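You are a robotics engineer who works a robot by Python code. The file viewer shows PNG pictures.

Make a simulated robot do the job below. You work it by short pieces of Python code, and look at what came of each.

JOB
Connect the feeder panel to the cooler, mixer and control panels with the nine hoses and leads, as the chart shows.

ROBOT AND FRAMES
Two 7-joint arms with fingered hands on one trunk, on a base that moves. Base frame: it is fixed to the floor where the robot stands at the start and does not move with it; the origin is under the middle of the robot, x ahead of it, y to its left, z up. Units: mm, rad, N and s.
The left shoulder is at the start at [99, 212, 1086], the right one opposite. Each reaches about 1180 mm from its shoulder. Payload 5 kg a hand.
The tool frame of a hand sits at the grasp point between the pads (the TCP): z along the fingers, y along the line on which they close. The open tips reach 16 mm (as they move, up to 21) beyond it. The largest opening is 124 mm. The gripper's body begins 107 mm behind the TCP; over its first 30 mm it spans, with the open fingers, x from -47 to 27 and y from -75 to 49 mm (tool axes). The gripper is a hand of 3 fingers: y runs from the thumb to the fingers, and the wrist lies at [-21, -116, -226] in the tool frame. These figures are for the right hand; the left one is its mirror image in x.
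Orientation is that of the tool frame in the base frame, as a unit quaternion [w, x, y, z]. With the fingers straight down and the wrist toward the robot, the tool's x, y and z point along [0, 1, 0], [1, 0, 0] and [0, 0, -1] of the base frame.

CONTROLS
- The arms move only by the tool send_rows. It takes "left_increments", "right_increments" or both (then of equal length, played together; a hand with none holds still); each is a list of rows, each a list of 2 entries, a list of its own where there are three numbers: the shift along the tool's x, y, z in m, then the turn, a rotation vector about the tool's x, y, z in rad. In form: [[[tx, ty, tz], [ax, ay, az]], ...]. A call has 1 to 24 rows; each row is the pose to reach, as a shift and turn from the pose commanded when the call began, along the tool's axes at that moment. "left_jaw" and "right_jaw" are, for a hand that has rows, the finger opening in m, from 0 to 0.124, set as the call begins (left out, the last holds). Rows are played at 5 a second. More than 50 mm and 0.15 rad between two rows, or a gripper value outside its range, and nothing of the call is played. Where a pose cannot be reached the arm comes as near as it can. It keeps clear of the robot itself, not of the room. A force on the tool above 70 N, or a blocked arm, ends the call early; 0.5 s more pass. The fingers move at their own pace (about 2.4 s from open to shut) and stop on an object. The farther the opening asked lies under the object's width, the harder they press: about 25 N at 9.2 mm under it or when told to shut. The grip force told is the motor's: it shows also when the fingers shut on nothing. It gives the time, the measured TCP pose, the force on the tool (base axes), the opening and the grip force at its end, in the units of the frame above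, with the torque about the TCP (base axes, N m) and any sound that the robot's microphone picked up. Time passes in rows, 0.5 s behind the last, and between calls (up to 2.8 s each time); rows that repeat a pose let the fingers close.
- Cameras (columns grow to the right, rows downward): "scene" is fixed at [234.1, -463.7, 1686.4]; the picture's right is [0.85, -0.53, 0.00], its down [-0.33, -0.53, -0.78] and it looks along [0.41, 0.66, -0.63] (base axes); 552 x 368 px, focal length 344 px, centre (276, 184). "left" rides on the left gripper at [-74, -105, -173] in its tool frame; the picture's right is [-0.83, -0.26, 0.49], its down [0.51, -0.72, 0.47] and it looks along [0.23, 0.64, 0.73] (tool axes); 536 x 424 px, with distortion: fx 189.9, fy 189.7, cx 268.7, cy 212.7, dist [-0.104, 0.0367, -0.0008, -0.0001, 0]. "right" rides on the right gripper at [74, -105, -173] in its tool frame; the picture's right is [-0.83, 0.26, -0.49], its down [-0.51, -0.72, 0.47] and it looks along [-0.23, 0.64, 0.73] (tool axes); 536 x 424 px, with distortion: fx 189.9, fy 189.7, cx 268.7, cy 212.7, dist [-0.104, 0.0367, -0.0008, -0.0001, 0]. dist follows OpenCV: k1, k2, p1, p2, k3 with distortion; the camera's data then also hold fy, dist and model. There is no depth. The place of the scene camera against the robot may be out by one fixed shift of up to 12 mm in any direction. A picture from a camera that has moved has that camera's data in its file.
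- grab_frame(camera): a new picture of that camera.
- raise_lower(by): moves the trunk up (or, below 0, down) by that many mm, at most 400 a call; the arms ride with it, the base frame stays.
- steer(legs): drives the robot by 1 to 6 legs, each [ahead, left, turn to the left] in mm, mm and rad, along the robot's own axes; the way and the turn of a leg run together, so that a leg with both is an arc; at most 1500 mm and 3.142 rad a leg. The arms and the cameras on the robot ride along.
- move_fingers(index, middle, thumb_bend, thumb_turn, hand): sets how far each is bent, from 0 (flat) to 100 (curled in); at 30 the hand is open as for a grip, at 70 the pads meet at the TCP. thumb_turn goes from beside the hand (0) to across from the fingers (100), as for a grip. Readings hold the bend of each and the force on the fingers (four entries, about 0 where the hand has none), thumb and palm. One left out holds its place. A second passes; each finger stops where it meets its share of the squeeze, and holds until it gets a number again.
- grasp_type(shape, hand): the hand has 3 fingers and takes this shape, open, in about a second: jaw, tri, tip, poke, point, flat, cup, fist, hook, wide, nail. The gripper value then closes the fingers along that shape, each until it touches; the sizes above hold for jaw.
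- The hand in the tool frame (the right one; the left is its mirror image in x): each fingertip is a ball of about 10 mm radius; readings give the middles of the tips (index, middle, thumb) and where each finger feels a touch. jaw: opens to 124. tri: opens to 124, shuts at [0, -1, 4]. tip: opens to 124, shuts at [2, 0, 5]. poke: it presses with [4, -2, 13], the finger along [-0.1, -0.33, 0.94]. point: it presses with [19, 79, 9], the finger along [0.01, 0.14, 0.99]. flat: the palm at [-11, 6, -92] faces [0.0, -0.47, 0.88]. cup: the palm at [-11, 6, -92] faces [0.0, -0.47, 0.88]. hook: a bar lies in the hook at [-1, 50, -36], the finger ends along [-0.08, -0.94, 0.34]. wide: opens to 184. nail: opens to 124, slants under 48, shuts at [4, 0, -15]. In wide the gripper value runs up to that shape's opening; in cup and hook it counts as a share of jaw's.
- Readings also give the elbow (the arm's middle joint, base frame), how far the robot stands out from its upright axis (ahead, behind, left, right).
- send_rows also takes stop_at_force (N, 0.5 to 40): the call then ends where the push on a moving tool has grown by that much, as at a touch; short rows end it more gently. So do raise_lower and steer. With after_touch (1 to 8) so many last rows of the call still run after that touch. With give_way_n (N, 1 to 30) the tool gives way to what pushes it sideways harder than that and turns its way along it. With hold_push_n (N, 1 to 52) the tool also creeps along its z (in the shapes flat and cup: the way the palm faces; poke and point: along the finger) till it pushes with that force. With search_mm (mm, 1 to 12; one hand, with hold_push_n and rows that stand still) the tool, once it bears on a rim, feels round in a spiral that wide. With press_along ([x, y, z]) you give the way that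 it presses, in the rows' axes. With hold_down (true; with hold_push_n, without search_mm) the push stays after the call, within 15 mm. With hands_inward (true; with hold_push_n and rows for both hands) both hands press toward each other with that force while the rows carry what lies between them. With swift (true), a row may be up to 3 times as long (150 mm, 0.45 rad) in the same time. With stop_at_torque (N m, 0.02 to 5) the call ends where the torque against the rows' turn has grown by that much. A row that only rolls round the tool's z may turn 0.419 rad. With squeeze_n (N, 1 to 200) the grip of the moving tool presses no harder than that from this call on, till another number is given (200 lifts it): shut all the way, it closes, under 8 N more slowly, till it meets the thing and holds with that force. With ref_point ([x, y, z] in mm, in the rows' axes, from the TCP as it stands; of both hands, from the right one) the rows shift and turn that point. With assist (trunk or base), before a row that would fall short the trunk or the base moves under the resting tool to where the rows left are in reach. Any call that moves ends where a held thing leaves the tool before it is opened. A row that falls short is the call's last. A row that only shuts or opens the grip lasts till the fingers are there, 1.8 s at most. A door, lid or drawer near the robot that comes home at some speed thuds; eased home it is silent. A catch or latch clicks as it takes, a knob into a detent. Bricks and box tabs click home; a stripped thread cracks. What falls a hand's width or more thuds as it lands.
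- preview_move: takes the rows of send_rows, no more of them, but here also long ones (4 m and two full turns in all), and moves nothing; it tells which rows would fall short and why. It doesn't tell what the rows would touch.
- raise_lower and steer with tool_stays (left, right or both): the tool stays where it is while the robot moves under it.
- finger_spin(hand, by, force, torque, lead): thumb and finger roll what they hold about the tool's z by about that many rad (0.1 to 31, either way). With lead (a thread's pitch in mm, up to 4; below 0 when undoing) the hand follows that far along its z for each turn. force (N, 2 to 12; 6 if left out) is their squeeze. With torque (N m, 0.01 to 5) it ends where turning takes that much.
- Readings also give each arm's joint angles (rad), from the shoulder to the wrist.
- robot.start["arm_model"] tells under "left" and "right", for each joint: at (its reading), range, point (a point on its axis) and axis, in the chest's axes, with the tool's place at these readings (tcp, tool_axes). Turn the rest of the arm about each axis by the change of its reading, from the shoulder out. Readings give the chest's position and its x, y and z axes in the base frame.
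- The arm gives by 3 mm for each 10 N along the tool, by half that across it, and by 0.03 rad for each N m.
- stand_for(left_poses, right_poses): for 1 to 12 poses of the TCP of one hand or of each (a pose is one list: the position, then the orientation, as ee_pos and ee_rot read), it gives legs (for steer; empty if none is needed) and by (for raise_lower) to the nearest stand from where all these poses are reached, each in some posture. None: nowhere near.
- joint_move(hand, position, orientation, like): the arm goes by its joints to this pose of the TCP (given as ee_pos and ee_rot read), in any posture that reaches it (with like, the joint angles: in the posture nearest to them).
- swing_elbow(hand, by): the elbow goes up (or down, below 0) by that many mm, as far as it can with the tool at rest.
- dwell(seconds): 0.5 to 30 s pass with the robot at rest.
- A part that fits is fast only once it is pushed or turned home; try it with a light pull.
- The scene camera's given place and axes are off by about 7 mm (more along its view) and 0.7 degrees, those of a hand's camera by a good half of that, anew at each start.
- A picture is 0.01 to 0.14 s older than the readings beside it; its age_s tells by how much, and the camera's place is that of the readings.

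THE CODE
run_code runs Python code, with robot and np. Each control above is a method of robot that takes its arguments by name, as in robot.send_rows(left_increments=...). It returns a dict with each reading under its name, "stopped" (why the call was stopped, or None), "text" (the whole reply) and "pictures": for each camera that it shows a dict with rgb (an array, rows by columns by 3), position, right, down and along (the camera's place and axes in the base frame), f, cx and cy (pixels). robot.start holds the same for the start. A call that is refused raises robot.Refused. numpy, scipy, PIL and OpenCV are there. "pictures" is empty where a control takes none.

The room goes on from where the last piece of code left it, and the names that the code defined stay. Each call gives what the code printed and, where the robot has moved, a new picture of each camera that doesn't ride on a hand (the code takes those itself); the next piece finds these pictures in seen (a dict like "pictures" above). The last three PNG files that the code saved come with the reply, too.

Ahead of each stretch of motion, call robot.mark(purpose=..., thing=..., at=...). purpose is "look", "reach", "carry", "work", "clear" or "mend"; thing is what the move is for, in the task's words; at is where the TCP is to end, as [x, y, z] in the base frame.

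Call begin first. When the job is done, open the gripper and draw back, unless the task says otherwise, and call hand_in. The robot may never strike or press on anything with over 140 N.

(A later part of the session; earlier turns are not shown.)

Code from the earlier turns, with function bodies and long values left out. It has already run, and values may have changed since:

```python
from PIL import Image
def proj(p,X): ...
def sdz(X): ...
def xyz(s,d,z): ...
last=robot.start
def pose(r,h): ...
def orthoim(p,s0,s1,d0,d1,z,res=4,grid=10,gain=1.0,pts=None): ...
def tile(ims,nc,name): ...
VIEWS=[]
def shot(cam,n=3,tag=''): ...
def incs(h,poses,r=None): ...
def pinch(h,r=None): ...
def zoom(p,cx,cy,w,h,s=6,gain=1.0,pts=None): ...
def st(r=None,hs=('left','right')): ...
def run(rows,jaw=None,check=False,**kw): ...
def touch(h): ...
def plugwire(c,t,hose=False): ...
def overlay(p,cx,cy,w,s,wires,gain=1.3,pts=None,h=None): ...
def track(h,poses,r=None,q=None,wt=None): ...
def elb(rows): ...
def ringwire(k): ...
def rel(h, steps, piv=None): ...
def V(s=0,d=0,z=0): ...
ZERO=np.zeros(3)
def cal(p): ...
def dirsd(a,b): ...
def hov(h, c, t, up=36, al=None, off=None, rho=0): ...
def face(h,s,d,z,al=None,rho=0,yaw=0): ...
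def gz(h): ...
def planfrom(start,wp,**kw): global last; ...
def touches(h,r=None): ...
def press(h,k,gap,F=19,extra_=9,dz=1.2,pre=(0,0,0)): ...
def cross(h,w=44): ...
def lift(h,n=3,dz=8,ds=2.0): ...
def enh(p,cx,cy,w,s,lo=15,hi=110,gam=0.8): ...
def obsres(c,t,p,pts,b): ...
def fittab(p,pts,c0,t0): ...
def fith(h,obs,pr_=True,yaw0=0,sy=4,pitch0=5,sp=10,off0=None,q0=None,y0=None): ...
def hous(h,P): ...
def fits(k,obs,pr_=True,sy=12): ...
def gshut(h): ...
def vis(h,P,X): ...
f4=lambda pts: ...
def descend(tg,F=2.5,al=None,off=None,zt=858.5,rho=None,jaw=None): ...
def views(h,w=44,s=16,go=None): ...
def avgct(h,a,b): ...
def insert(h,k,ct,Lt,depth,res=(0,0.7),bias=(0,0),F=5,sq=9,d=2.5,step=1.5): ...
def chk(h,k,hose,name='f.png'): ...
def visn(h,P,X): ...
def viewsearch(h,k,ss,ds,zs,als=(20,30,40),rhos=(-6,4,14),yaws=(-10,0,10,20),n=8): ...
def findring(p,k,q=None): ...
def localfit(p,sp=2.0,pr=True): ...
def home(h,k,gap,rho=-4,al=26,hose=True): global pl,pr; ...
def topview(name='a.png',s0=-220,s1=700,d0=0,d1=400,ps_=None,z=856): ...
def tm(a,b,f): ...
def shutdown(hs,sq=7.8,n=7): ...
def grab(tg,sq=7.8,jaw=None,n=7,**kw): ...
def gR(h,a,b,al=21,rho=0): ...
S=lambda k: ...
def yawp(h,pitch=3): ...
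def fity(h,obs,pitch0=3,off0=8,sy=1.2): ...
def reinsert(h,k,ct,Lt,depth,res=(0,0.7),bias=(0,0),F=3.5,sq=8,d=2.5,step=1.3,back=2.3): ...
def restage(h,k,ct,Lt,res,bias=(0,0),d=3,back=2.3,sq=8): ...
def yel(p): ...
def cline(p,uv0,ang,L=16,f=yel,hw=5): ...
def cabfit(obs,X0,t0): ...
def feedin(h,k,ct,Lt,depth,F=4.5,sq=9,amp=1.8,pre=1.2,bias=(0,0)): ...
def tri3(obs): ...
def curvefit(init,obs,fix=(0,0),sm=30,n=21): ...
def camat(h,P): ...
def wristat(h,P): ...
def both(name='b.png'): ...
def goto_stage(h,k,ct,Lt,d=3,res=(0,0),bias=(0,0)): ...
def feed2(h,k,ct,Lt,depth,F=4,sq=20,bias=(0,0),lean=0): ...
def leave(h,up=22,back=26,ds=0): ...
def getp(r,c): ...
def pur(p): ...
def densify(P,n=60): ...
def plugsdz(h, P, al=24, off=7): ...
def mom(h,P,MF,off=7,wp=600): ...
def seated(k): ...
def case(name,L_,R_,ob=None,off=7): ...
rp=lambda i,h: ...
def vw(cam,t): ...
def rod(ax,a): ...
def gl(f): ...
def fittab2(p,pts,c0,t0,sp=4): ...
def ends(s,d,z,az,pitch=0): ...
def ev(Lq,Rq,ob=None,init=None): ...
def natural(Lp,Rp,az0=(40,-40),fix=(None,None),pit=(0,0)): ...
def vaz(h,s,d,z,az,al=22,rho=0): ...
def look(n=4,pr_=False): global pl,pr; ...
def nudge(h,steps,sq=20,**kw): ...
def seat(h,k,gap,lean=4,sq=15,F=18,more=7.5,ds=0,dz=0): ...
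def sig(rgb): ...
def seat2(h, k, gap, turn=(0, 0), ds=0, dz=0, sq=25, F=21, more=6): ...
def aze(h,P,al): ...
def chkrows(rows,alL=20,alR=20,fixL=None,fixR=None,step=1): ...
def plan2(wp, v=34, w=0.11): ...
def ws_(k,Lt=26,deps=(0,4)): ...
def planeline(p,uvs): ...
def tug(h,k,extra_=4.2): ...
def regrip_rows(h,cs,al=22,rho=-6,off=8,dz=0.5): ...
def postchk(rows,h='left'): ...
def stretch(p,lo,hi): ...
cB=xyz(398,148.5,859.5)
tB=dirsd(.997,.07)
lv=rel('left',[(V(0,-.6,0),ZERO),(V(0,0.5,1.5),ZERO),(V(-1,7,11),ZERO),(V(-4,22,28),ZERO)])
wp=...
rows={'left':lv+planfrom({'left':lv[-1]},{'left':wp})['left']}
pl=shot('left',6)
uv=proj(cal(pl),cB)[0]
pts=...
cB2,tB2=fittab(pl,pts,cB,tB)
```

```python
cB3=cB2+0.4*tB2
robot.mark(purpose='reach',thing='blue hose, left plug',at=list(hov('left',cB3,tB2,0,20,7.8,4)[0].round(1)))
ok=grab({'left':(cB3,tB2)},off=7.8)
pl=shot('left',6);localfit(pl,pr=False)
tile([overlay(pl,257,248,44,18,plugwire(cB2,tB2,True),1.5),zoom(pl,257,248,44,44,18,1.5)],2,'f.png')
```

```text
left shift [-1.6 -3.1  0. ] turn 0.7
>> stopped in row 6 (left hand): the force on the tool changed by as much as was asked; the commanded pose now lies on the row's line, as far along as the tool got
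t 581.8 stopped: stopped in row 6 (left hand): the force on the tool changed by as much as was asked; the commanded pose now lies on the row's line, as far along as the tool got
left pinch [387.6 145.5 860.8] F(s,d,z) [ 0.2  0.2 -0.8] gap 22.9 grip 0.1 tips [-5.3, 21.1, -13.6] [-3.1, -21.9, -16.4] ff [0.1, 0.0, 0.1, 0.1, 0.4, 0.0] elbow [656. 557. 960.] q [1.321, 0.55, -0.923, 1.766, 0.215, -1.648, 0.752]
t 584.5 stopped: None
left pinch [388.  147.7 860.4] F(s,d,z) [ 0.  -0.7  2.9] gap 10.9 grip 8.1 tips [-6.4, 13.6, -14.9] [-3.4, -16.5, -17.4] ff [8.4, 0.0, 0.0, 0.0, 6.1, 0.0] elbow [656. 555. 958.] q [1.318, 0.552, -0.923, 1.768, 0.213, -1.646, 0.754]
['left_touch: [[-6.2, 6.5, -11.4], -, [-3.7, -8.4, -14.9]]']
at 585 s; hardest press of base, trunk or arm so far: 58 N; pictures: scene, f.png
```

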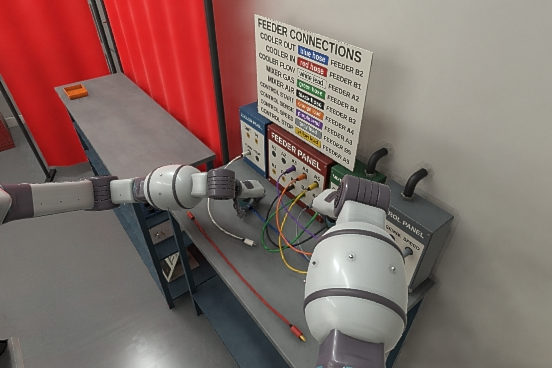

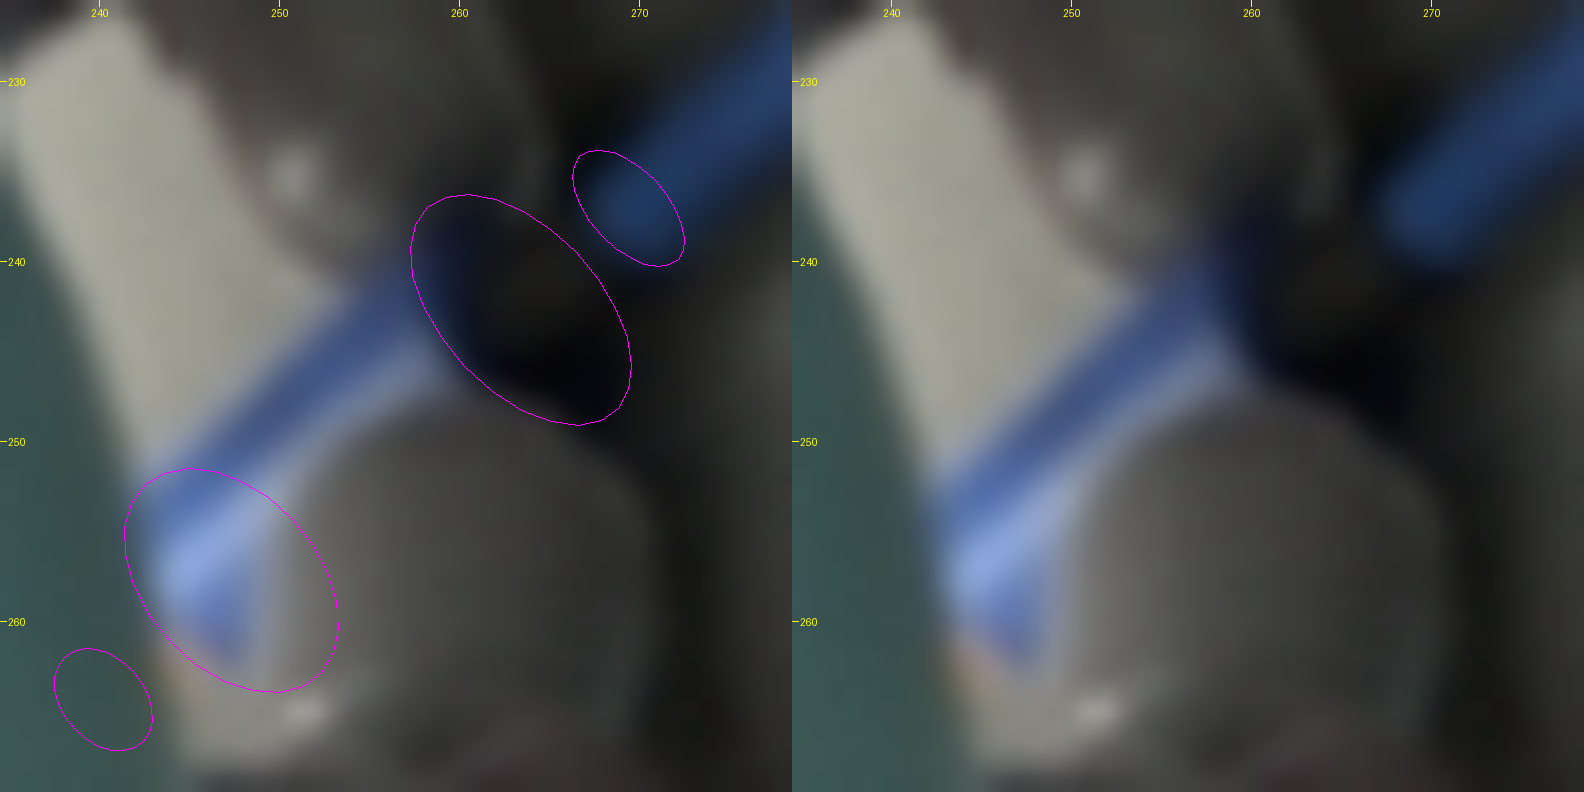

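```python
wl=[vaz('left',420,150,880,93,21,4),vaz('left',545,156,940,92,25,4),vaz('left',690,162,944,91,26,4),vaz('left',860,167,915,91,23,4),vaz('left',995,171,892,91,21,4)]
cR=xyz(463,158,859.5);tR=dirsd(-1,-.02)
print(sdz(pinch('right')),plugsdz('right',pose(last,'right'),20))
wr=[vaz('right',0,158,1084,-14,20,0),vaz('right',120,185,1088,-36,20,0),vaz('right',290,190,1078,-60,20,2),vaz('right',430,170,1020,-80,20,4),hov('right',cR,tR,42,20,7.8,4)]
rows=plan2({'left':wl,'right':wr},v=36,w=.11)
elb(rows);postchk(rows)
oL=track('left',rows['left']);oR=track('right',rows['right'])
for i,(P,Q) in enumerate(zip(rows['left'],rows['right'])): print(i,sdz(P[0]+P[1]@np.array([-4,-2,-15.3])).round(),sdz(Q[0]+Q[1]@np.array([4,-2,-15.3])).round(),'elbows',sdz(oL[i][1][3]).round(),sdz(oR[i][1][3]).round(),'wrists %.0f'%np.linalg.norm(oL[i][1][5]-oR[i][1][5]))
print(robot.preview_move(left_increments=incs('left',rows['left'][:24]),right_increments=incs('right',rows['right'][:24]))['text'][:500])
```

```text
[ -16.38  150.82 1079.53] (array([ -18.63,  150.42, 1078.12]), array([-0.17, -0.98,  0.03]), array([ 0.98, -0.17, -0.  ]), array([ -17.25,  158.3 , 1077.85]))
left 20 rows; elbow min z [664. 558. 962.] end [ 868.  735. 1102.] margin 0.37
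right 20 rows; elbow min z [  98.  412. 1178.] end [  98.  412. 1178.] margin 0.29
min distance to post axis (joints 5-7, camera, housing) [433. 250. 215. 235. 201.]
0 [399. 149. 866.] [ -12.  153. 1081.] elbows [664. 558. 962.] [-371.  583. 1230.] wrists 508
1 [419. 150. 878.] [   3.  158. 1083.] elbows [679. 563. 970.] [-368.  579. 1234.] wrists 504
2 [451. 151. 894.] [  30.  165. 1085.] elbows [701. 572. 982.] [-361.  571. 1242.] wrists 493
3 [482. 153. 910.] [  60.  171. 1086.] elbows [722. 581. 994.] [-350.  559. 1250.] wrists 479
4 [515. 155. 923.] [  92.  178. 1087.] elbows [ 741.  592. 1006.] [-334.  543. 1257.] wrists 464
5 [549. 156. 933.] [ 127.  182. 1086.] elbows [ 761.  606. 1017.] [-312.  522. 1263.] wrists 448
6 [581. 157. 939.] [ 163.  186. 1085.] elbows [ 778.  621. 1027.] [-285.  500. 1268.] wrists 432
7 [613. 159. 942.] [ 200.  187. 1083.] elbows [ 794.  636. 1036.] [-253.  478. 1272.] wrists 416
8 [645. 160. 942.] [ 236.  188. 1080.] elbows [ 808.  651. 1045.] [-217.  457. 1274.] wrists 402
9 [678. 161. 941.] [ 271.  188. 1075.] elbows [ 822.  667. 1054.] [-178.  439. 1275.] wrists 389
10 [714. 163. 938.] [ 306.  186. 1067.] elbows [ 834.  684. 1063.] [-138.  424. 1273.] wrists 379
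11 [749. 164. 934.] [ 338.  183. 1057.] elbows [ 844.  698. 1072.] [ -98.  413. 1269.] wrists 372
12 [784. 165. 928.] [ 367.  179. 1046.] elbows [ 853.  711. 1080.] [ -60.  406. 1263.] wrists 368
13 [819. 166. 922.] [ 392.  175. 1030.] elbows [ 859.  722. 1087.] [ -27.  402. 1254.] wrists 368
14 [854. 167. 916.] [ 413.  172. 1010.] elbows [ 864.  730. 1093.] [   3.  400. 1242.] wrists 372
15 [890. 168. 910.] [431. 168. 987.] elbows [ 868.  736. 1098.] [  29.  401. 1228.] wrists 380
16 [925. 169. 904.] [446. 165. 961.] elbows [ 869.  739. 1101.] [  54.  403. 1213.] wrists 391
17 [960. 170. 898.] [459. 162. 933.] elbows [ 870.  739. 1102.] [  76.  406. 1196.] wrists 406
18 [983. 171. 894.] [467. 160. 914.] elbows [ 869.  736. 1102.] [  91.  410. 1184.] wrists 419
19 [995. 171. 892.] [471. 159. 904.] elbows [ 868.  735. 1102.] [  98.  412. 1178.] wrists 425
every row is in reach
left fingertips at the last pose, as now bent (base frame): [[554.0, 972.0, 893.0], [534.0, 967.0, 950.0], [524.0, 971.0, 893.0]]
right fingertips at the last pose, as now bent (base frame): [[631.0, 455.0, 905.0], [602.0, 450.0, 948.0], [588.0, 449.0, 904.0]]
at 585 s; hardest press of base, trunk or arm so far: 58 N; pictures: scene
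```

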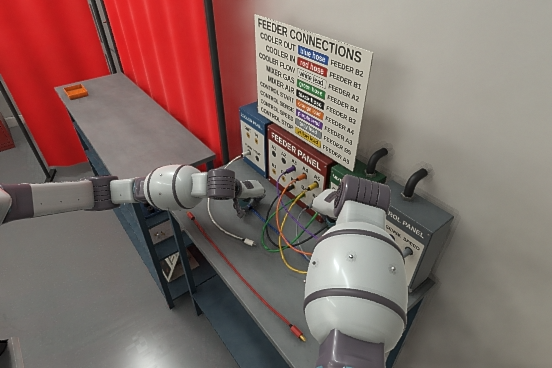

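```python
robot.mark(purpose='carry',thing='blue hose, drawn clear of the loops',at=list(rows['left'][-1][0].round(1)))
r=run(rows,jaw={'left':0,'right':22},squeeze_n=17);st();touch('left');look(3)
pr=shot('right',6);localfit(pr,pr=False)
uv=proj(cal(pr),cR)[0];print(uv)
tile([overlay(pr,*uv,70,12,plugwire(cR,tR,True),1.8),zoom(pl,257,248,44,44,19,1.5)],2,'f.png')
Image.fromarray(np.hstack([pl['rgb'],pr['rgb']]).astype(np.uint8)).resize((1930,763),Image.LANCZOS).save('b.png')
```

```text
t 589.0 stopped: None
left pinch [993.8 171.9 890.8] F(s,d,z) [-0.4 -0.1 -0.5] gap 8.1 grip 16.7 tips [-5.3, 12.3, -14.0] [-3.4, -16.5, -17.4] ff [13.9, 0.0, 0.0, 0.0, 13.7, 0.0] elbow [ 868.  736. 1106.] q [1.196, 1.204, -0.654, 1.257, 0.941, -0.829, -0.042]
right pinch [470.5 156.6 904.1] F(s,d,z) [ 0.1 -0.4  0.1] gap 21.4 grip 0.0 tips [4.4, 20.9, -14.4] [3.3, -21.4, -17.2] ff [0.0, 0.0, 0.1, 0.0, 0.1, 0.1] elbow [  95.  415. 1158.] q [1.911, -0.112, -1.658, 1.229, 0.681, -1.609, 1.264]
['left_touch: [[-2.9, 5.7, -10.3], -, [-1.2, -9.1, -10.9]]']
left no sockets
left 0 sockets; pinch pic [995.2 171.2 892.4] read [993.8 171.9 890.8]
right 5 sockets; pinch pic [469.3 156.3 904.1] read [470.5 156.6 904.1]
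[245.51 259.89]
at 589 s; hardest press of base, trunk or arm so far: 58 N; pictures: scene, f.png, b.png
```

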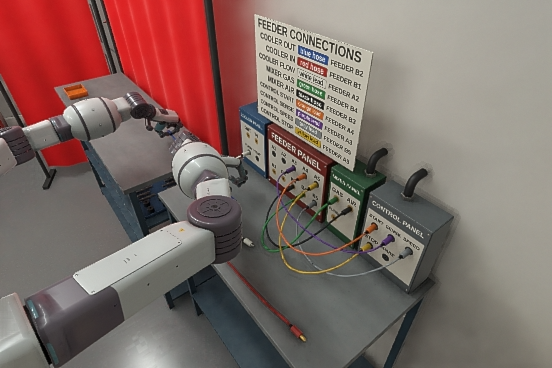

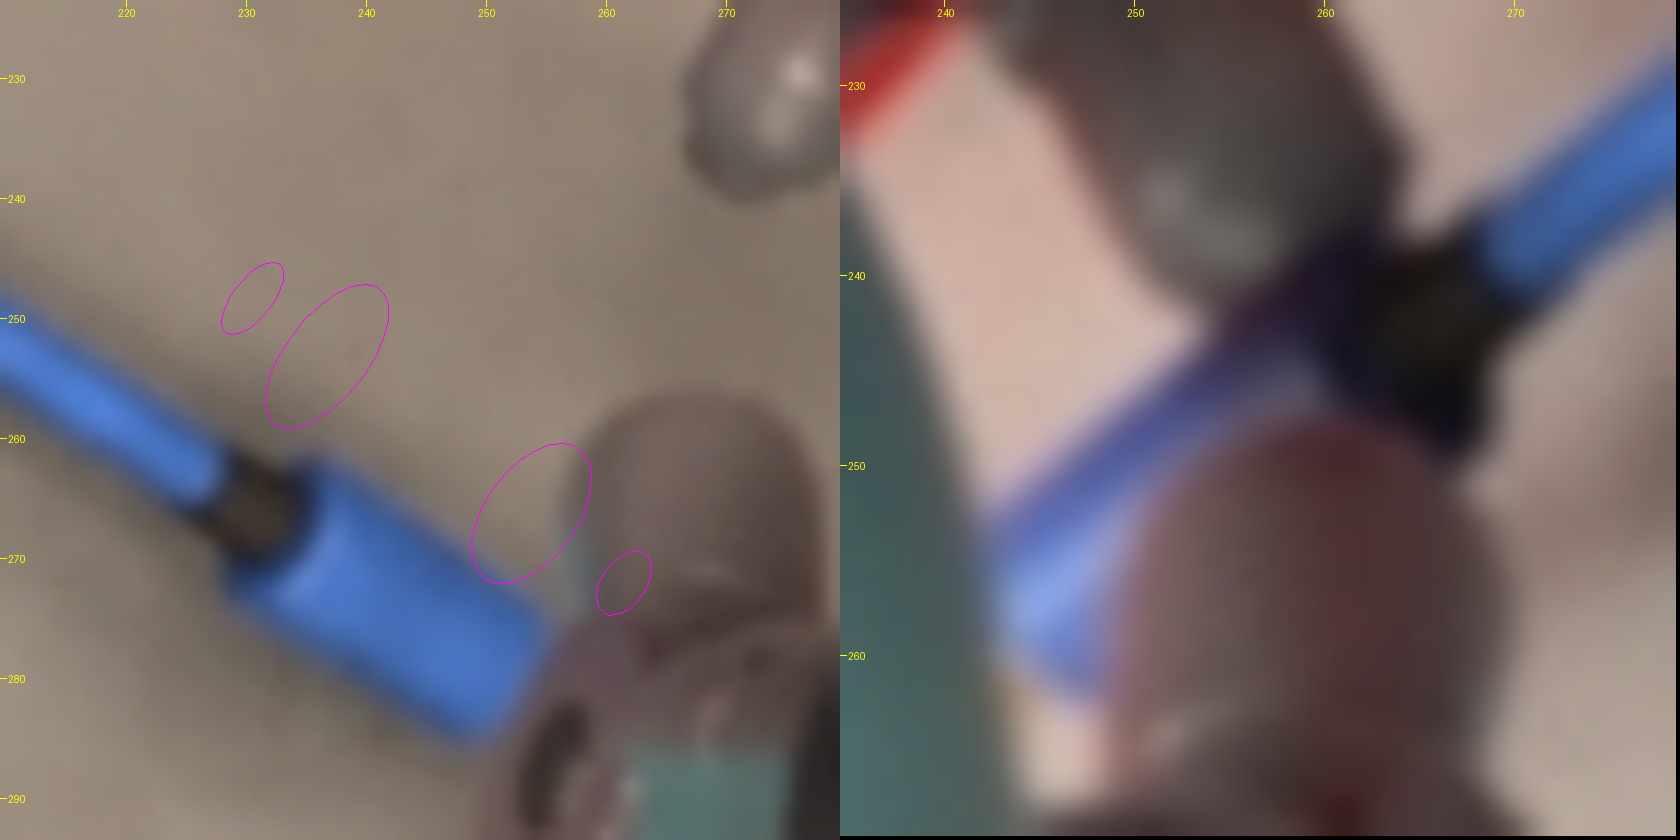

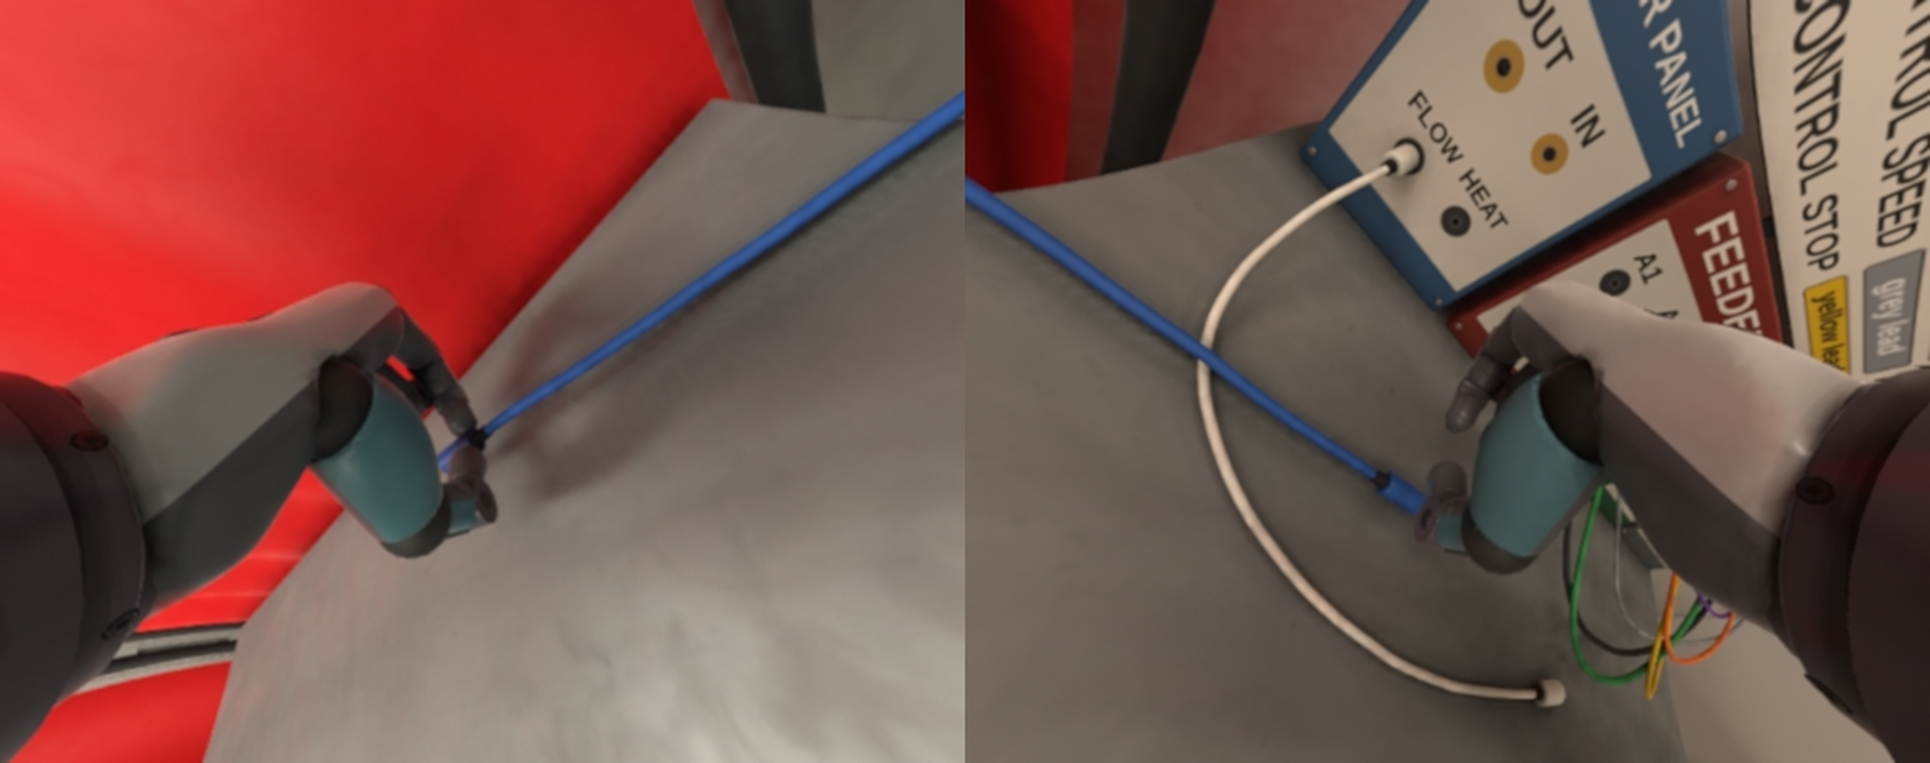

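```python
pts=[('edge',(238.7,263.1)),('edge',(253.7,273.9)),('edge',(229.5,274.3)),('edge',(247,285.3)),('R',(234.9,261.8)),('R',(227.7,271.4)),(-25,(226.8,263.6)),('axis',(212.8,253.5))]
cR2,tR2=fittab(pr,pts,cR,tR)
uv=proj(cal(pr),cR2)[0]
a=orthoim(cal(pr),400,700,100,260,859.5,res=3,grid=20,gain=1.5)
tile([overlay(pr,*uv,56,15,plugwire(cR2,tR2,True),1.8),a],2,'f.png')
```

```text
table fit centre [461.75 175.62 859.5 ] dir(s,d) -0.9993880576996284 -0.03497870962977906 cost 12.1 [-0.8 -1.2 -0.6 -1.2  1.5  2.4 -2.7 -1.9  0.6 -0.1  0.9  0. ]
at 589 s; hardest press of base, trunk or arm so far: 58 N; pictures: f.png
```

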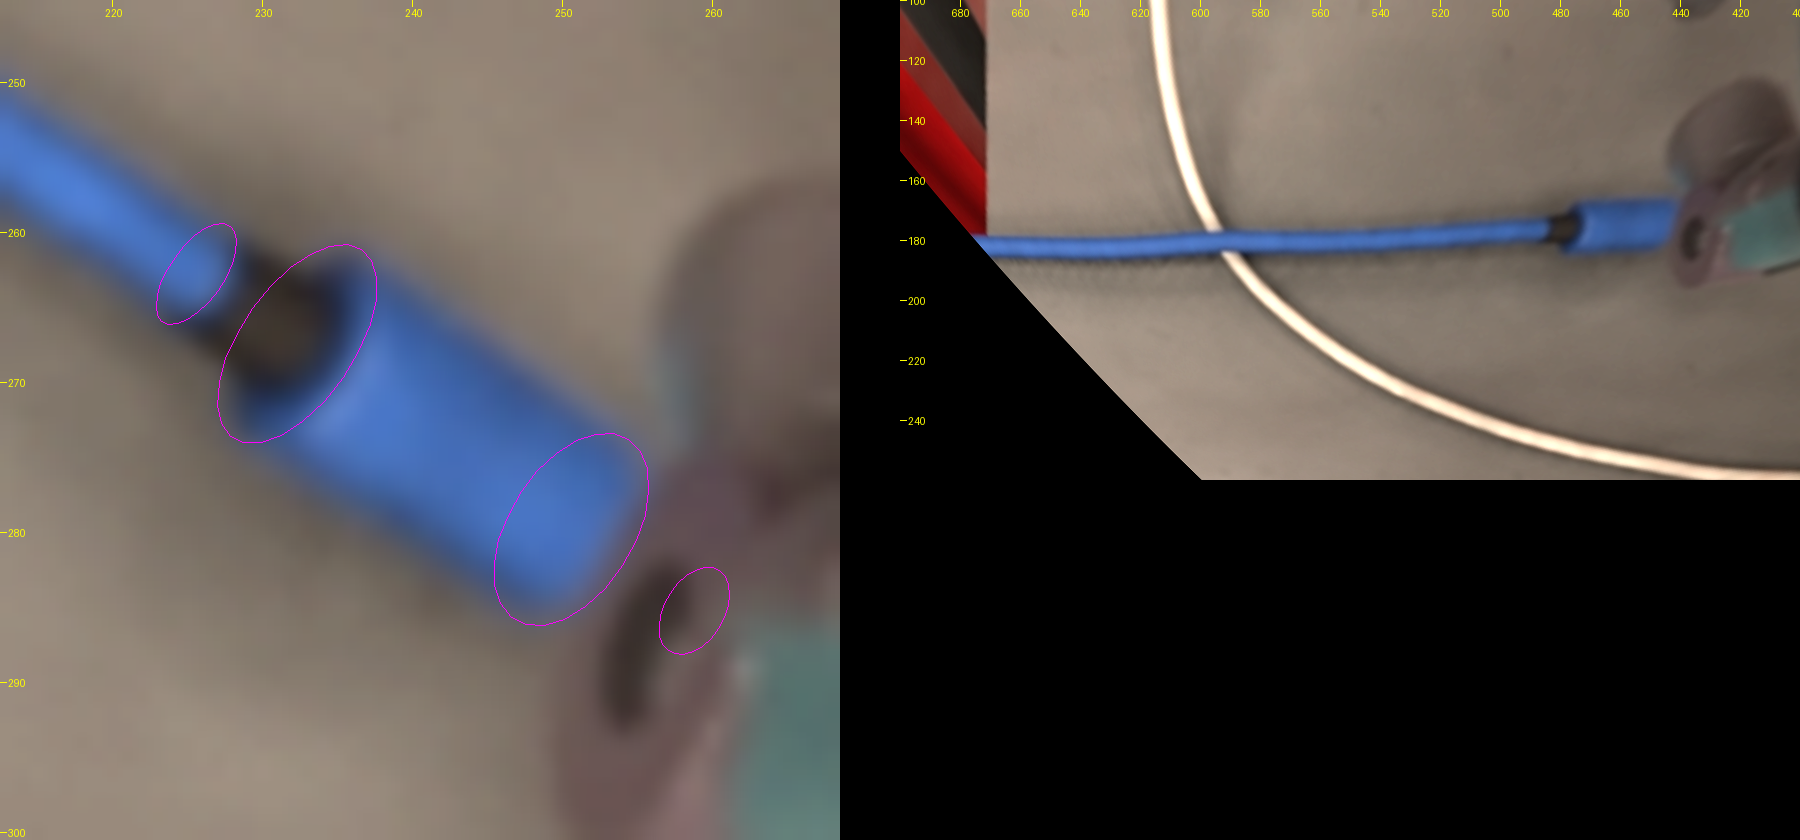

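```python
cR3=cR2+0.5*tR2
robot.mark(purpose='reach',thing='blue hose, right plug',at=list(hov('right',cR3,tR2,0,20,7.8,4)[0].round(1)))
ok=grab({'right':(cR3,tR2)},off=7.8)
pr=shot('right',6);localfit(pr,pr=False);pl=shot('left',3);touch('left');st(hs=['left'])
tile([overlay(pr,270,248,44,18,plugwire(cR2,tR2,True),1.9),zoom(pl,257,248,44,44,18,1.5)],2,'f.png')
```

```text
right shift [ 0.2 17.8  0. ] turn 1.1
>> stopped in row 10 (right hand): the force on the tool changed by as much as was asked; the commanded pose now lies on the row's line, as far along as the tool got
t 592.1 stopped: stopped in row 10 (right hand): the force on the tool changed by as much as was asked; the commanded pose now lies on the row's line, as far along as the tool got
right pinch [472.3 173.7 861.8] F(s,d,z) [-0.2 -0.1 -0.1] gap 22.0 grip 0.0 tips [4.4, 20.9, -14.4] [3.3, -21.4, -17.2] ff [0.0, 0.1, 0.0, 0.0, 0.0, 0.0] elbow [  90.  419. 1115.] q [1.826, -0.099, -1.634, 1.258, 0.592, -1.613, 1.265]
t 594.1 stopped: None
right pinch [473.  175.3 860.9] F(s,d,z) [ 0.2 -0.5  2.9] gap 11.7 grip 7.0 tips [6.1, 13.6, -15.3] [3.9, -16.4, -16.9] ff [5.5, 0.1, 0.1, 0.0, 4.0, 0.1] elbow [  90.  422. 1115.] q [1.822, -0.101, -1.634, 1.257, 0.59, -1.613, 1.264]
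['right_touch: [[7.3, 7.0, -11.6], -, [4.4, -8.8, -13.7]]']
['left_touch: [[-2.4, 6.0, -9.5], -, [-2.6, -9.3, -10.6]]']
t 594.1 stopped: None
left pinch [992.9 172.6 890.8] F(s,d,z) [-0.7  0.7 -0.7] gap 7.0 grip 16.8 tips [-5.3, 12.3, -14.0] [-4.7, -17.2, -17.1] ff [14.2, 0.0, 0.0, 0.0, 13.9, 0.1] elbow [ 868.  738. 1102.] q [1.197, 1.206, -0.654, 1.258, 0.939, -0.831, -0.04]
at 594 s; hardest press of base, trunk or arm so far: 58 N; pictures: scene, f.png
```

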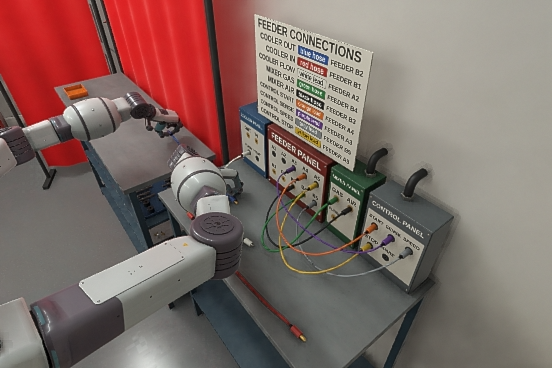

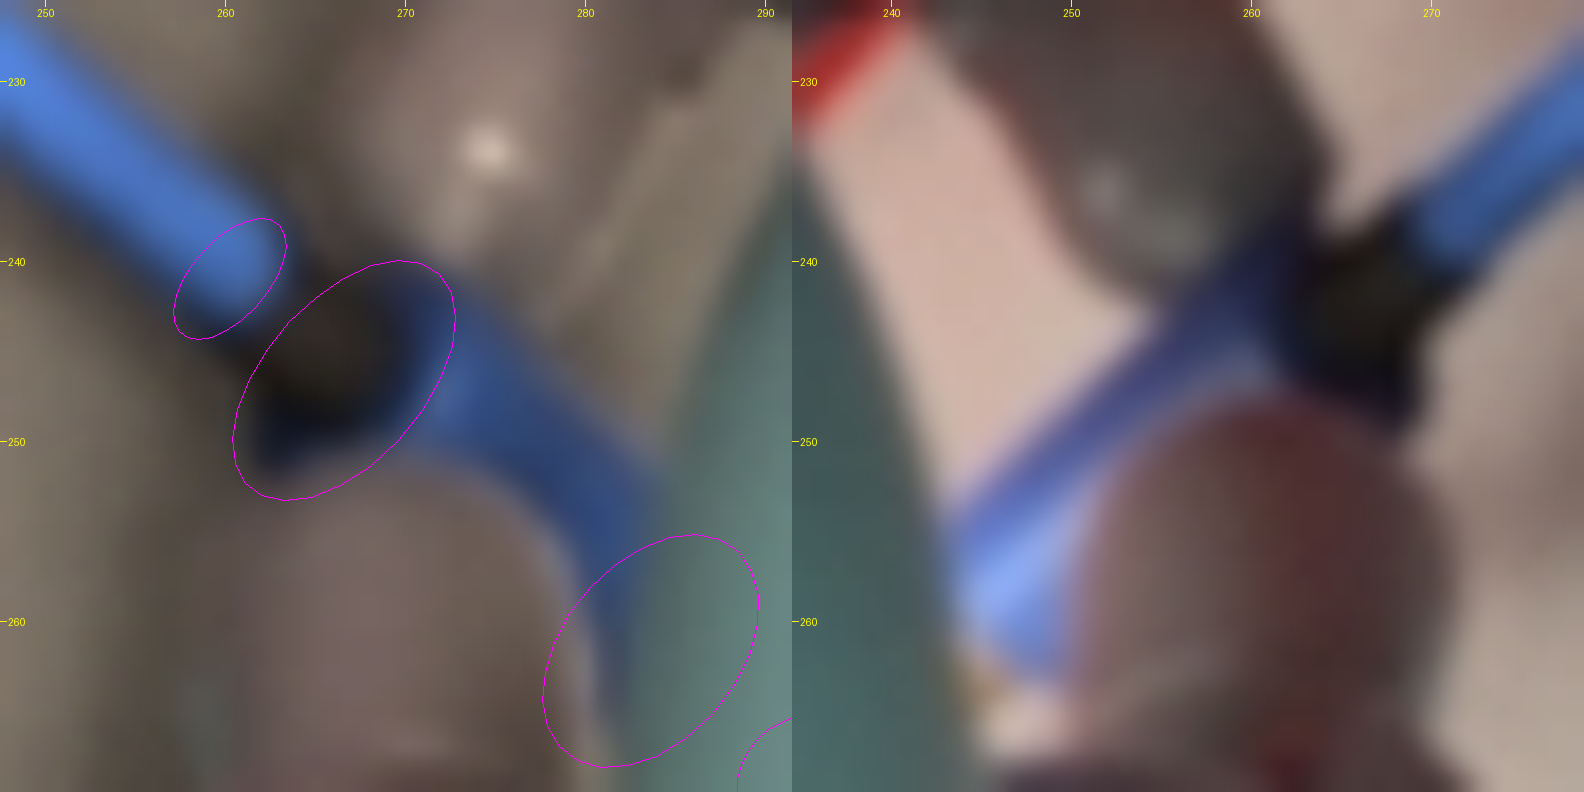

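```python
seenT=set()
for v in VIEWS:
    r_=v.get('read')
    if not r_ or r_['t'] in seenT or r_['t']>330: continue
    seenT.add(r_['t']);o='%6.1f'%r_['t'];any_=False
    for h in ('left','right'):
        g=r_.get(h+'_grasp_force',0)
        if g and g>2:
            try: T=touches(h,r_);tz=np.round(T[:,2],1).tolist()
            except Exception as e: tz='?'
            p_=np.array(r_[h+'_ee_pos']);o+=' | %s g%.1f gap%.1f tz%s at%s'%(h[0],g,r_[h+'_finger_gap'],tz,sdz(p_).round().astype(int).tolist());any_=True
    if any_: print(o)
```

```text
24.1 | l g5.0 gap6.9 tz[7.5, 7.0] at[513, 74, 871] | r g25.0 gap7.7 tz[6.0, 4.6] at[-27, 74, 868]
  25.8 | r g11.5 gap7.5 tz[5.4, 6.1] at[-27, 73, 881]
  30.8 | r g11.3 gap8.1 tz[5.5, 6.3] at[-27, 73, 881]
  33.6 | r g11.0 gap8.1 tz[5.9, 5.9] at[-27, 73, 881]
  36.4 | l g5.7 gap6.7 tz[-7.6, -9.2] at[520, 76, 850] | r g11.7 gap8.5 tz[5.9, 5.4] at[-27, 74, 882]
  37.8 | l g5.4 gap5.9 tz[-8.6, -9.5] at[521, 76, 874] | r g11.4 gap8.8 tz[5.6, 6.5] at[-27, 73, 881]
  42.9 | l g5.5 gap5.9 tz[-7.9, -9.5] at[521, 76, 874]
  45.7 | l g5.6 gap5.9 tz[-8.0, -9.3] at[521, 76, 874] | r g15.2 gap10.9 tz[6.8, 6.7] at[-27, 74, 866]
  47.2 | l g5.6 gap6.1 tz[-8.2, -9.2] at[521, 75, 875] | r g10.7 gap0.3 tz? at[-28, 74, 884]
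  52.0 | l g6.2 gap5.5 tz[-9.3, -10.9] at[521, 75, 875]
  56.9 | l g6.7 gap5.5 tz[-9.2, -11.0] at[520, 75, 874] | r g5.0 gap9.0 tz[-9.3, -12.0] at[-32, 78, 850]
  58.2 | l g6.8 gap5.6 tz[-9.2, -10.6] at[520, 75, 874] | r g5.7 gap7.0 tz[-10.7, -10.9] at[-31, 79, 873]
  60.6 | l g6.7 gap5.5 tz[-7.7, -10.4] at[521, 75, 1023] | r g5.6 gap8.4 tz[-10.6, -12.1] at[-31, 78, 1020]
  68.1 | l g12.6 gap5.5 tz[-7.5, -10.8] at[209, 55, 916] | r g4.7 gap6.4 tz[-11.3, -11.0] at[-136, 53, 995]
  69.8 | l g18.4 gap4.9 tz[-7.7, -9.6] at[208, 26, 912] | r g8.1 gap6.4 tz[-11.0, -11.3] at[-133, 29, 994]
  72.1 | l g18.3 gap4.9 tz[-7.9, -10.1] at[209, 15, 911] | r g7.9 gap6.3 tz[-10.4, -10.8] at[-133, 29, 994]
  74.9 | l g18.4 gap5.2 tz[-7.2, -9.7] at[209, 7, 915] | r g8.0 gap6.3 tz[-11.5, -10.9] at[-136, 31, 994]
  76.4 | l g7.6 gap5.6 tz[-6.5, -10.4] at[210, 8, 917] | r g7.8 gap6.3 tz[-10.6, -10.9] at[-135, 29, 993]
  79.5 | l g19.3 gap5.2 tz[-7.9, -8.1] at[207, 3, 916] | r g8.2 gap6.3 tz[-10.8, -10.3] at[-134, 29, 993]
  81.3 | r g8.0 gap6.3 tz[-11.3, -10.5] at[-134, 28, 993]
  84.5 | l g19.9 gap8.5 tz[-9.8, -9.8] at[206, 7, 917] | r g8.2 gap6.5 tz[-9.7, -11.2] at[-135, 32, 995]
  88.5 | r g8.1 gap6.5 tz[-9.9, -11.2] at[-135, 30, 993]
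  90.8 | r g14.1 gap6.4 tz[-8.0, -9.8] at[-137, 18, 992]
  92.7 | r g2.6 gap6.5 tz[-7.2, -5.4] at[-135, 13, 998]
  96.7 | r g13.2 gap0.0 tz? at[-138, 16, 993]
 105.5 | r g3.3 gap0.2 tz? at[-94, 99, 855]
 114.4 | r g6.1 gap8.7 tz[-7.8, -12.2] at[-155, 49, 852]
 115.3 | r g15.8 gap7.7 tz[-7.1, -8.1] at[-153, 48, 854]
 118.3 | r g7.0 gap6.8 tz[-8.6, -8.0] at[-139, 37, 994]
 120.5 | r g4.8 gap0.2 tz? at[-135, 19, 998]
 128.0 | r g5.1 gap10.6 tz[-12.9, -12.1] at[-164, 35, 849]
 129.2 | r g6.9 gap8.7 tz[-10.7, -10.4] at[-160, 43, 874]
 131.1 | r g7.1 gap6.6 tz[-8.8, -7.5] at[-136, 40, 992]
 132.5 | r g7.0 gap7.2 tz[-8.8, -8.3] at[-135, 28, 994]
 133.8 | r g12.4 gap6.5 tz[-6.1, -7.7] at[-136, 28, 994]
 135.8 | r g11.2 gap5.6 tz[-7.0, -6.4] at[-136, 23, 994]
 138.2 | r g20.4 gap5.1 tz[-6.8, -5.4] at[-135, 16, 996]
 139.7 | r g20.0 gap3.8 tz[-7.0, -5.3] at[-136, 14, 997]
 144.4 | r g12.2 gap6.6 tz[-8.6, -8.3] at[-135, 12, 996]
 146.3 | r g21.5 gap5.0 tz[-6.1, -5.4] at[-136, 5, 998]
 149.1 | r g2.6 gap0.1 tz? at[-137, 32, 995]
 151.8 | r g20.0 gap0.1 tz? at[-137, 27, 994]
 159.5 | l g4.7 gap9.7 tz[-11.0, -15.0] at[621, 168, 850] | r g5.1 gap9.8 tz[-10.0, -14.9] at[75, 199, 850]
 164.6 | l g6.1 gap7.7 tz[-7.5, -6.4] at[321, 45, 914] | r g6.6 gap7.2 tz[-11.0, -11.0] at[68, 44, 992]
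 166.5 | l g6.8 gap7.1 tz[-6.4, -5.9] at[320, 34, 912] | r g6.5 gap7.2 tz[-10.5, -11.7] at[66, 34, 995]
 168.7 | l g6.3 gap5.4 tz[-6.0, -5.7] at[323, 28, 912] | r g6.8 gap7.1 tz[-10.6, -11.2] at[66, 28, 994]
 169.9 | l g9.4 gap5.4 tz[-5.8, -5.8] at[324, 28, 912] | r g10.9 gap6.7 tz[-8.7, -8.4] at[67, 27, 995]
 171.5 | l g9.7 gap5.4 tz[-5.7, -5.5] at[323, 28, 912] | r g15.3 gap6.1 tz[-5.9, -6.5] at[67, 22, 995]
 172.7 | l g14.6 gap4.3 tz[-5.6, -5.4] at[323, 28, 912] | r g2.8 gap7.1 tz[-6.8, -6.1] at[67, 23, 995]
 174.2 | l g14.9 gap4.2 tz[-6.1, -6.4] at[323, 28, 912] | r g13.5 gap5.6 tz[-6.3, -6.9] at[66, 23, 998]
 175.9 | l g12.5 gap4.1 tz[-5.6, -4.8] at[323, 28, 912] | r g21.9 gap4.5 tz[-6.2, -5.0] at[66, 18, 999]
 177.5 | l g10.3 gap4.2 tz[-6.5, -5.0] at[323, 28, 912]
 180.9 | l g6.6 gap4.5 tz[-5.7, -5.3] at[323, 31, 913] | r g19.3 gap0.3 tz? at[67, 27, 996]
 183.0 | l g5.1 gap4.4 tz[-5.8, -4.8] at[320, 28, 918] | r g19.8 gap0.3 tz? at[67, 27, 996]
 187.9 | l g4.4 gap4.4 tz[-6.0, -4.9] at[323, 72, 862]
 192.2 | l g4.3 gap10.6 tz[-11.6, -14.9] at[326, 75, 849]
 194.3 | l g3.4 gap9.6 tz[-14.9, -15.3] at[319, 44, 913]
 196.1 | l g6.4 gap8.4 tz[-14.1, -15.8] at[316, 33, 911]
 197.7 | l g5.9 gap8.5 tz[-13.2, -14.9] at[319, 32, 909]
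 200.1 | l g6.8 gap7.9 tz[-12.6, -14.8] at[320, 26, 908]
 202.4 | l g10.1 gap7.9 tz[-10.6, -8.9] at[319, 20, 913]
 207.2 | l g20.2 gap0.0 tz? at[321, 28, 916]
 215.3 | l g6.4 gap10.3 tz[-12.0, -14.0] at[472, 270, 849] | r g6.8 gap5.2 tz[-4.8, -5.0] at[-68, 271, 857]
 218.0 | l g7.1 gap9.8 tz[-11.7, -14.5] at[472, 271, 849]
 221.0 | l g6.8 gap9.8 tz[-12.7, -13.9] at[472, 271, 849] | r g6.7 gap10.5 tz[-12.0, -14.1] at[-68, 249, 849]
 223.3 | l g8.2 gap9.7 tz[-13.5, -13.3] at[443, 251, 935]
 225.1 | l g7.3 gap9.7 tz[-12.7, -14.4] at[443, 252, 933]
 228.8 | l g7.5 gap9.7 tz[-13.2, -14.6] at[443, 252, 933] | r g4.7 gap11.5 tz[-10.4, -15.0] at[-77, 223, 848]
 233.3 | l g7.8 gap9.7 tz[-12.3, -14.2] at[340, 90, 957] | r g2.8 gap7.4 tz[-7.0, -8.9] at[122, 44, 993]
 237.3 | l g8.1 gap9.7 tz[-13.0, -13.9] at[265, 44, 911] | r g3.3 gap6.7 tz[-8.1, -9.0] at[-52, 220, 862]
 241.1 | l g8.8 gap9.3 tz[-13.6, -12.7] at[265, 22, 911] | r g4.1 gap7.2 tz[-8.4, -9.1] at[-52, 222, 862]
 243.0 | l g15.2 gap9.2 tz[-11.0, -12.2] at[266, 12, 913] | r g3.5 gap7.2 tz[-11.0, -9.7] at[-53, 222, 864]
 246.7 | r g3.6 gap7.1 tz[-10.6, -9.0] at[-53, 220, 862]
 250.6 | r g7.9 gap10.4 tz[-12.8, -15.3] at[-55, 220, 849]
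 254.9 | r g5.1 gap8.3 tz[-13.1, -13.0] at[122, 45, 990]
 257.9 | r g11.2 gap8.0 tz[-11.1, -11.0] at[121, 22, 993]
 260.0 | r g15.3 gap8.0 tz[-8.2, -8.7] at[124, 12, 995]
 264.8 | r g19.6 gap0.0 tz? at[122, 31, 994]
 274.7 | l g7.6 gap9.1 tz[-11.4, -16.0] at[624, 304, 848] | r g7.7 gap11.3 tz[-12.6, -13.6] at[84, 269, 848]
 280.3 | l g4.3 gap9.0 tz[-12.5, -13.8] at[209, 42, 990] | r g4.3 gap8.6 tz[-13.4, -13.2] at[-25, 40, 911]
 283.2 | l g4.4 gap9.1 tz[-13.2, -14.1] at[209, 41, 990] | r g8.8 gap8.2 tz[-8.3, -9.5] at[-27, 22, 910]
 286.1 | l g4.6 gap9.1 tz[-12.0, -14.1] at[209, 42, 990] | r g7.0 gap7.9 tz[-8.6, -9.7] at[-26, 20, 915]
 287.4 | l g4.4 gap9.1 tz[-13.5, -14.3] at[209, 42, 990] | r g3.5 gap8.0 tz[-9.3, -10.3] at[-25, 20, 911]
 290.1 | l g4.4 gap9.1 tz[-13.5, -14.1] at[209, 42, 990] | r g8.6 gap7.8 tz[-8.4, -8.5] at[-27, 14, 912]
 292.6 | l g4.4 gap9.1 tz[-13.3, -13.5] at[209, 42, 990] | r g9.8 gap5.6 tz[-6.1, -8.7] at[-24, 6, 915]
 294.2 | l g4.1 gap9.1 tz[-12.9, -14.1] at[208, 42, 990] | r g14.0 gap6.8 tz[-6.6, -7.9] at[-26, 3, 917]
 295.7 | l g4.1 gap9.1 tz[-12.3, -13.2] at[208, 41, 992] | r g20.2 gap6.4 tz[-8.8, -7.7] at[-25, -2, 916]
 296.5 | l g3.8 gap9.1 tz[-12.8, -12.4] at[210, 39, 990] | r g20.0 gap5.6 tz[-8.1, -7.8] at[-25, -2, 916]
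 299.6 | l g4.2 gap9.1 tz[-12.9, -12.7] at[209, 27, 992]
 302.1 | l g4.6 gap7.6 tz[-6.3, -5.3] at[209, 19, 992]
 308.4 | l g7.8 gap0.2 tz? at[207, 15, 997]
 311.2 | l g7.2 gap0.2 tz? at[206, 13, 995] | r g8.3 gap0.0 tz? at[106, 236, 958]
 312.5 | l g7.5 gap0.2 tz? at[208, 13, 996]
 316.5 | l g8.2 gap0.2 tz? at[208, 16, 997]
 318.7 | l g8.2 gap0.2 tz? at[208, 15, 996]
 320.8 | l g7.6 gap0.2 tz? at[208, 15, 996] | r g9.0 gap0.0 tz? at[231, 162, 882]
 324.0 | l g8.4 gap0.2 tz? at[208, 15, 996] | r g8.8 gap0.0 tz? at[195, 191, 1019]
 328.1 | l g7.4 gap0.2 tz? at[208, 15, 996] | r g9.1 gap0.0 tz? at[285, 241, 878]
at 594 s; hardest press of base, trunk or arm so far: 58 N; pictures: none, as the robot has not moved
```

```python
path=[((968,171,922),(473,171,895)),((885,168,955),(452,143,935)),((775,162,970),(412,98,942)),((690,158,965),(378.5,51,926))]
az0=(75,-75)
for Lp,Rp in path:
    az,X=natural(Lp,Rp,az0);az0=tuple(az)
az,X=natural(*path[-1],(35,0),fix=(None,0))
az,X=natural((690,158,965),(378.5,24,922),(35,0),fix=(None,0))
```

```text
(968, 171, 922) (473, 171, 895) az [ 68. -69.] moments [-26.   0. -21.  -0.] low [704. 231. 854.] far [724. 232. 855.]
(885, 168, 955) (452, 143, 935) az [ 46. -41.] moments [-26.   1. -23.  -1.] low [645. 273. 887.] far [684. 276. 890.]
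(775, 162, 970) (412, 98, 942) az [ 36. -19.] moments [-26.  -0. -24.   0.] low [554. 277. 894.] far [611. 284. 902.]
(690, 158, 965) (378.5, 51, 926) az [35. -2.] moments [-27.   1. -24.  -1.] low [454. 247. 880.] far [526. 273. 892.]
(690, 158, 965) (378.5, 51, 926) az [35.  0.] moments [-27.   1. -23.  -3.] low [453. 247. 881.] far [526. 272. 892.]
(690, 158, 965) (378.5, 24, 922) az [42.  0.] moments [-27.   0. -23.  -1.] low [445. 224. 878.] far [534. 257. 897.]
at 594 s; hardest press of base, trunk or arm so far: 58 N; pictures: none, as the robot has not moved
```

```python
wl=[vaz('left',984,172,905,80,21,4),vaz('left',962,171,925,66,21,3),vaz('left',885,168,955,47,21,0),vaz('left',775,162,970,37,21,-4),vaz('left',692,158,967,36,21,-8)]
wr=[vaz('right',473,174,876,-79,20,4),vaz('right',472,169,898,-67,20,2),vaz('right',452,143,935,-42,20,-7),vaz('right',412,98,942,-19,20,-19),face('right',378.5,52,926,20,-28)]
rows=plan2({'left':wl,'right':wr},v=30,w=.10)
elb(rows);postchk(rows)
chkrows(rows,20,20,step=2)
print(hous('right',rows['right'][-1]),hous('left',rows['left'][-1]))
print(robot.preview_move(left_increments=incs('left',rows['left'][:24]),right_increments=incs('right',rows['right'][:24]))['text'][:500])
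```

```text
left 20 rows; elbow min z [ 838.  669. 1096.] end [ 838.  669. 1096.] margin 0.81
right 20 rows; elbow min z [  88.  421. 1116.] end [  55.  405. 1185.] margin 0.31
min distance to post axis (joints 5-7, camera, housing) [495. 208. 180. 268. 139.]
0 [993. 172. 892.  89.] [471. 175. 862. -87.] chord 506 [-15.  -6.  -5.   6.] low [695. 198. 853.]
2 [983. 172. 903.  80.] [472. 173. 875. -79.] chord 496 [-18.  -7. -12.   6.] low [691. 218. 853.]
4 [966. 171. 919.  69.] [471. 169. 891. -70.] chord 481 [-23.  -3. -19.   3.] low [702. 233. 853.]
6 [938. 170. 933.  60.] [465. 161. 908. -59.] chord 460 [-26.  -2. -23.   1.] low [684. 249. 859.]
8 [906. 168. 945.  53.] [457. 149. 922. -49.] chord 438 [-26.  -1. -23.   1.] low [661. 264. 872.]
10 [868. 167. 955.  46.] [445. 135. 933. -39.] chord 414 [-26.  -1. -23.   1.] low [631. 273. 882.]
12 [824. 164. 962.  41.] [429. 118. 937. -29.] chord 389 [-26.  -1. -24.   0.] low [595. 276. 886.]
14 [779. 162. 965.  38.] [412.  97. 937. -20.] chord 366 [-26.  -1. -24.  -0.] low [556. 274. 886.]
16 [735. 160. 966.  37.] [396.  75. 932. -10.] chord 346 [-26.  -0. -23.  -2.] low [514. 267. 884.]
18 [700. 158. 966.  36.] [382.  55. 926.  -2.] chord 332 [-26.   1. -23.  -3.] low [462. 249. 880.]
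[ 400.58   45.36 1106.8 ] [ 728.09  179.92 1144.6 ]
every row is in reach
left fingertips at the last pose, as now bent (base frame): [[593.0, 661.0, 964.0], [587.0, 664.0, 1025.0], [575.0, 684.0, 971.0]]
right fingertips at the last pose, as now bent (base frame): [[719.0, 385.0, 916.0], [718.0, 396.0, 973.0], [724.0, 359.0, 933.0]]
at 594 s; hardest press of base, trunk or arm so far: 58 N; pictures: scene
```

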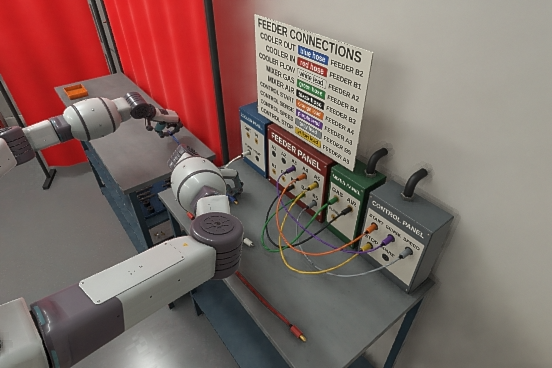

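```python
robot.mark(purpose='carry',thing='blue hose to B2 and COOLER OUT',at=list(rows['right'][-1][0].round(1)))
r=run(rows,jaw={'left':0,'right':0},squeeze_n=13);st();touch('left');touch('right');look(3)
pr=shot('right',10);localfit(pr,pr=True)
tile([overlay(pr,270,248,44,18,ringwire('B2'),1.9),zoom(pl,257,248,44,44,18,1.5)],2,'f.png')
Image.fromarray(np.hstack([pl['rgb'],pr['rgb']]).astype(np.uint8)).resize((1930,763),Image.LANCZOS).save('b.png')
```

```text
t 598.6 stopped: None
left pinch [691.6 159.4 967.8] F(s,d,z) [ 0.4 -0.6  0.3] gap 8.0 grip 13.0 tips [-5.3, 12.3, -14.0] [-4.7, -17.2, -17.1] ff [11.2, 0.1, 0.0, 0.1, 11.0, 0.0] elbow [ 835.  669. 1092.] q [1.396, 1.073, -0.726, 1.574, 1.316, -1.197, -0.756]
right pinch [379.3  52.4 923.5] F(s,d,z) [-0.1  0.  -0.6] gap 9.1 grip 6.2 tips [6.2, 13.8, -13.4] [3.0, -17.3, -16.2] ff [5.9, 0.0, 0.0, 0.0, 5.8, 0.0] elbow [  52.  405. 1183.] q [1.962, -0.021, -1.545, 0.871, 1.367, -1.211, -0.843]
['left_touch: [[-4.2, 6.1, -10.3], -, [-2.8, -9.1, -11.9]]']
['right_touch: [[4.8, 6.4, -15.2], -, [3.8, -8.2, -15.1]]']
left 4 sockets; pinch pic [692.1 158.8 967.6] read [691.6 159.4 967.8]
right 8 sockets; pinch pic [379.6  51.1 922.7] read [379.3  52.4 923.5]
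right dv [ 1.53  0.1   1.09 -0.85  0.05  0.63] cost 1.2 {'OUT': (1.0, [-0.0, 0.0]), 'IN': (1.0, [0.0, -0.0]), 'A2': (1.0, [-0.0, -0.1]), 'FLOW': (np.float64(0.8), [0.0, 0.1]), 'A3': (np.float64(0.8), [0.2, 0.2]), 'B3': (np.float64(0.6), [-0.0, -0.1]), 'B4': (np.float64(0.5), [-0.1, -0.1]), 'B5': (np.float64(0.5), [0.0, -0.1])}
at 599 s; hardest press of base, trunk or arm so far: 58 N; pictures: scene, f.png, b.png
```

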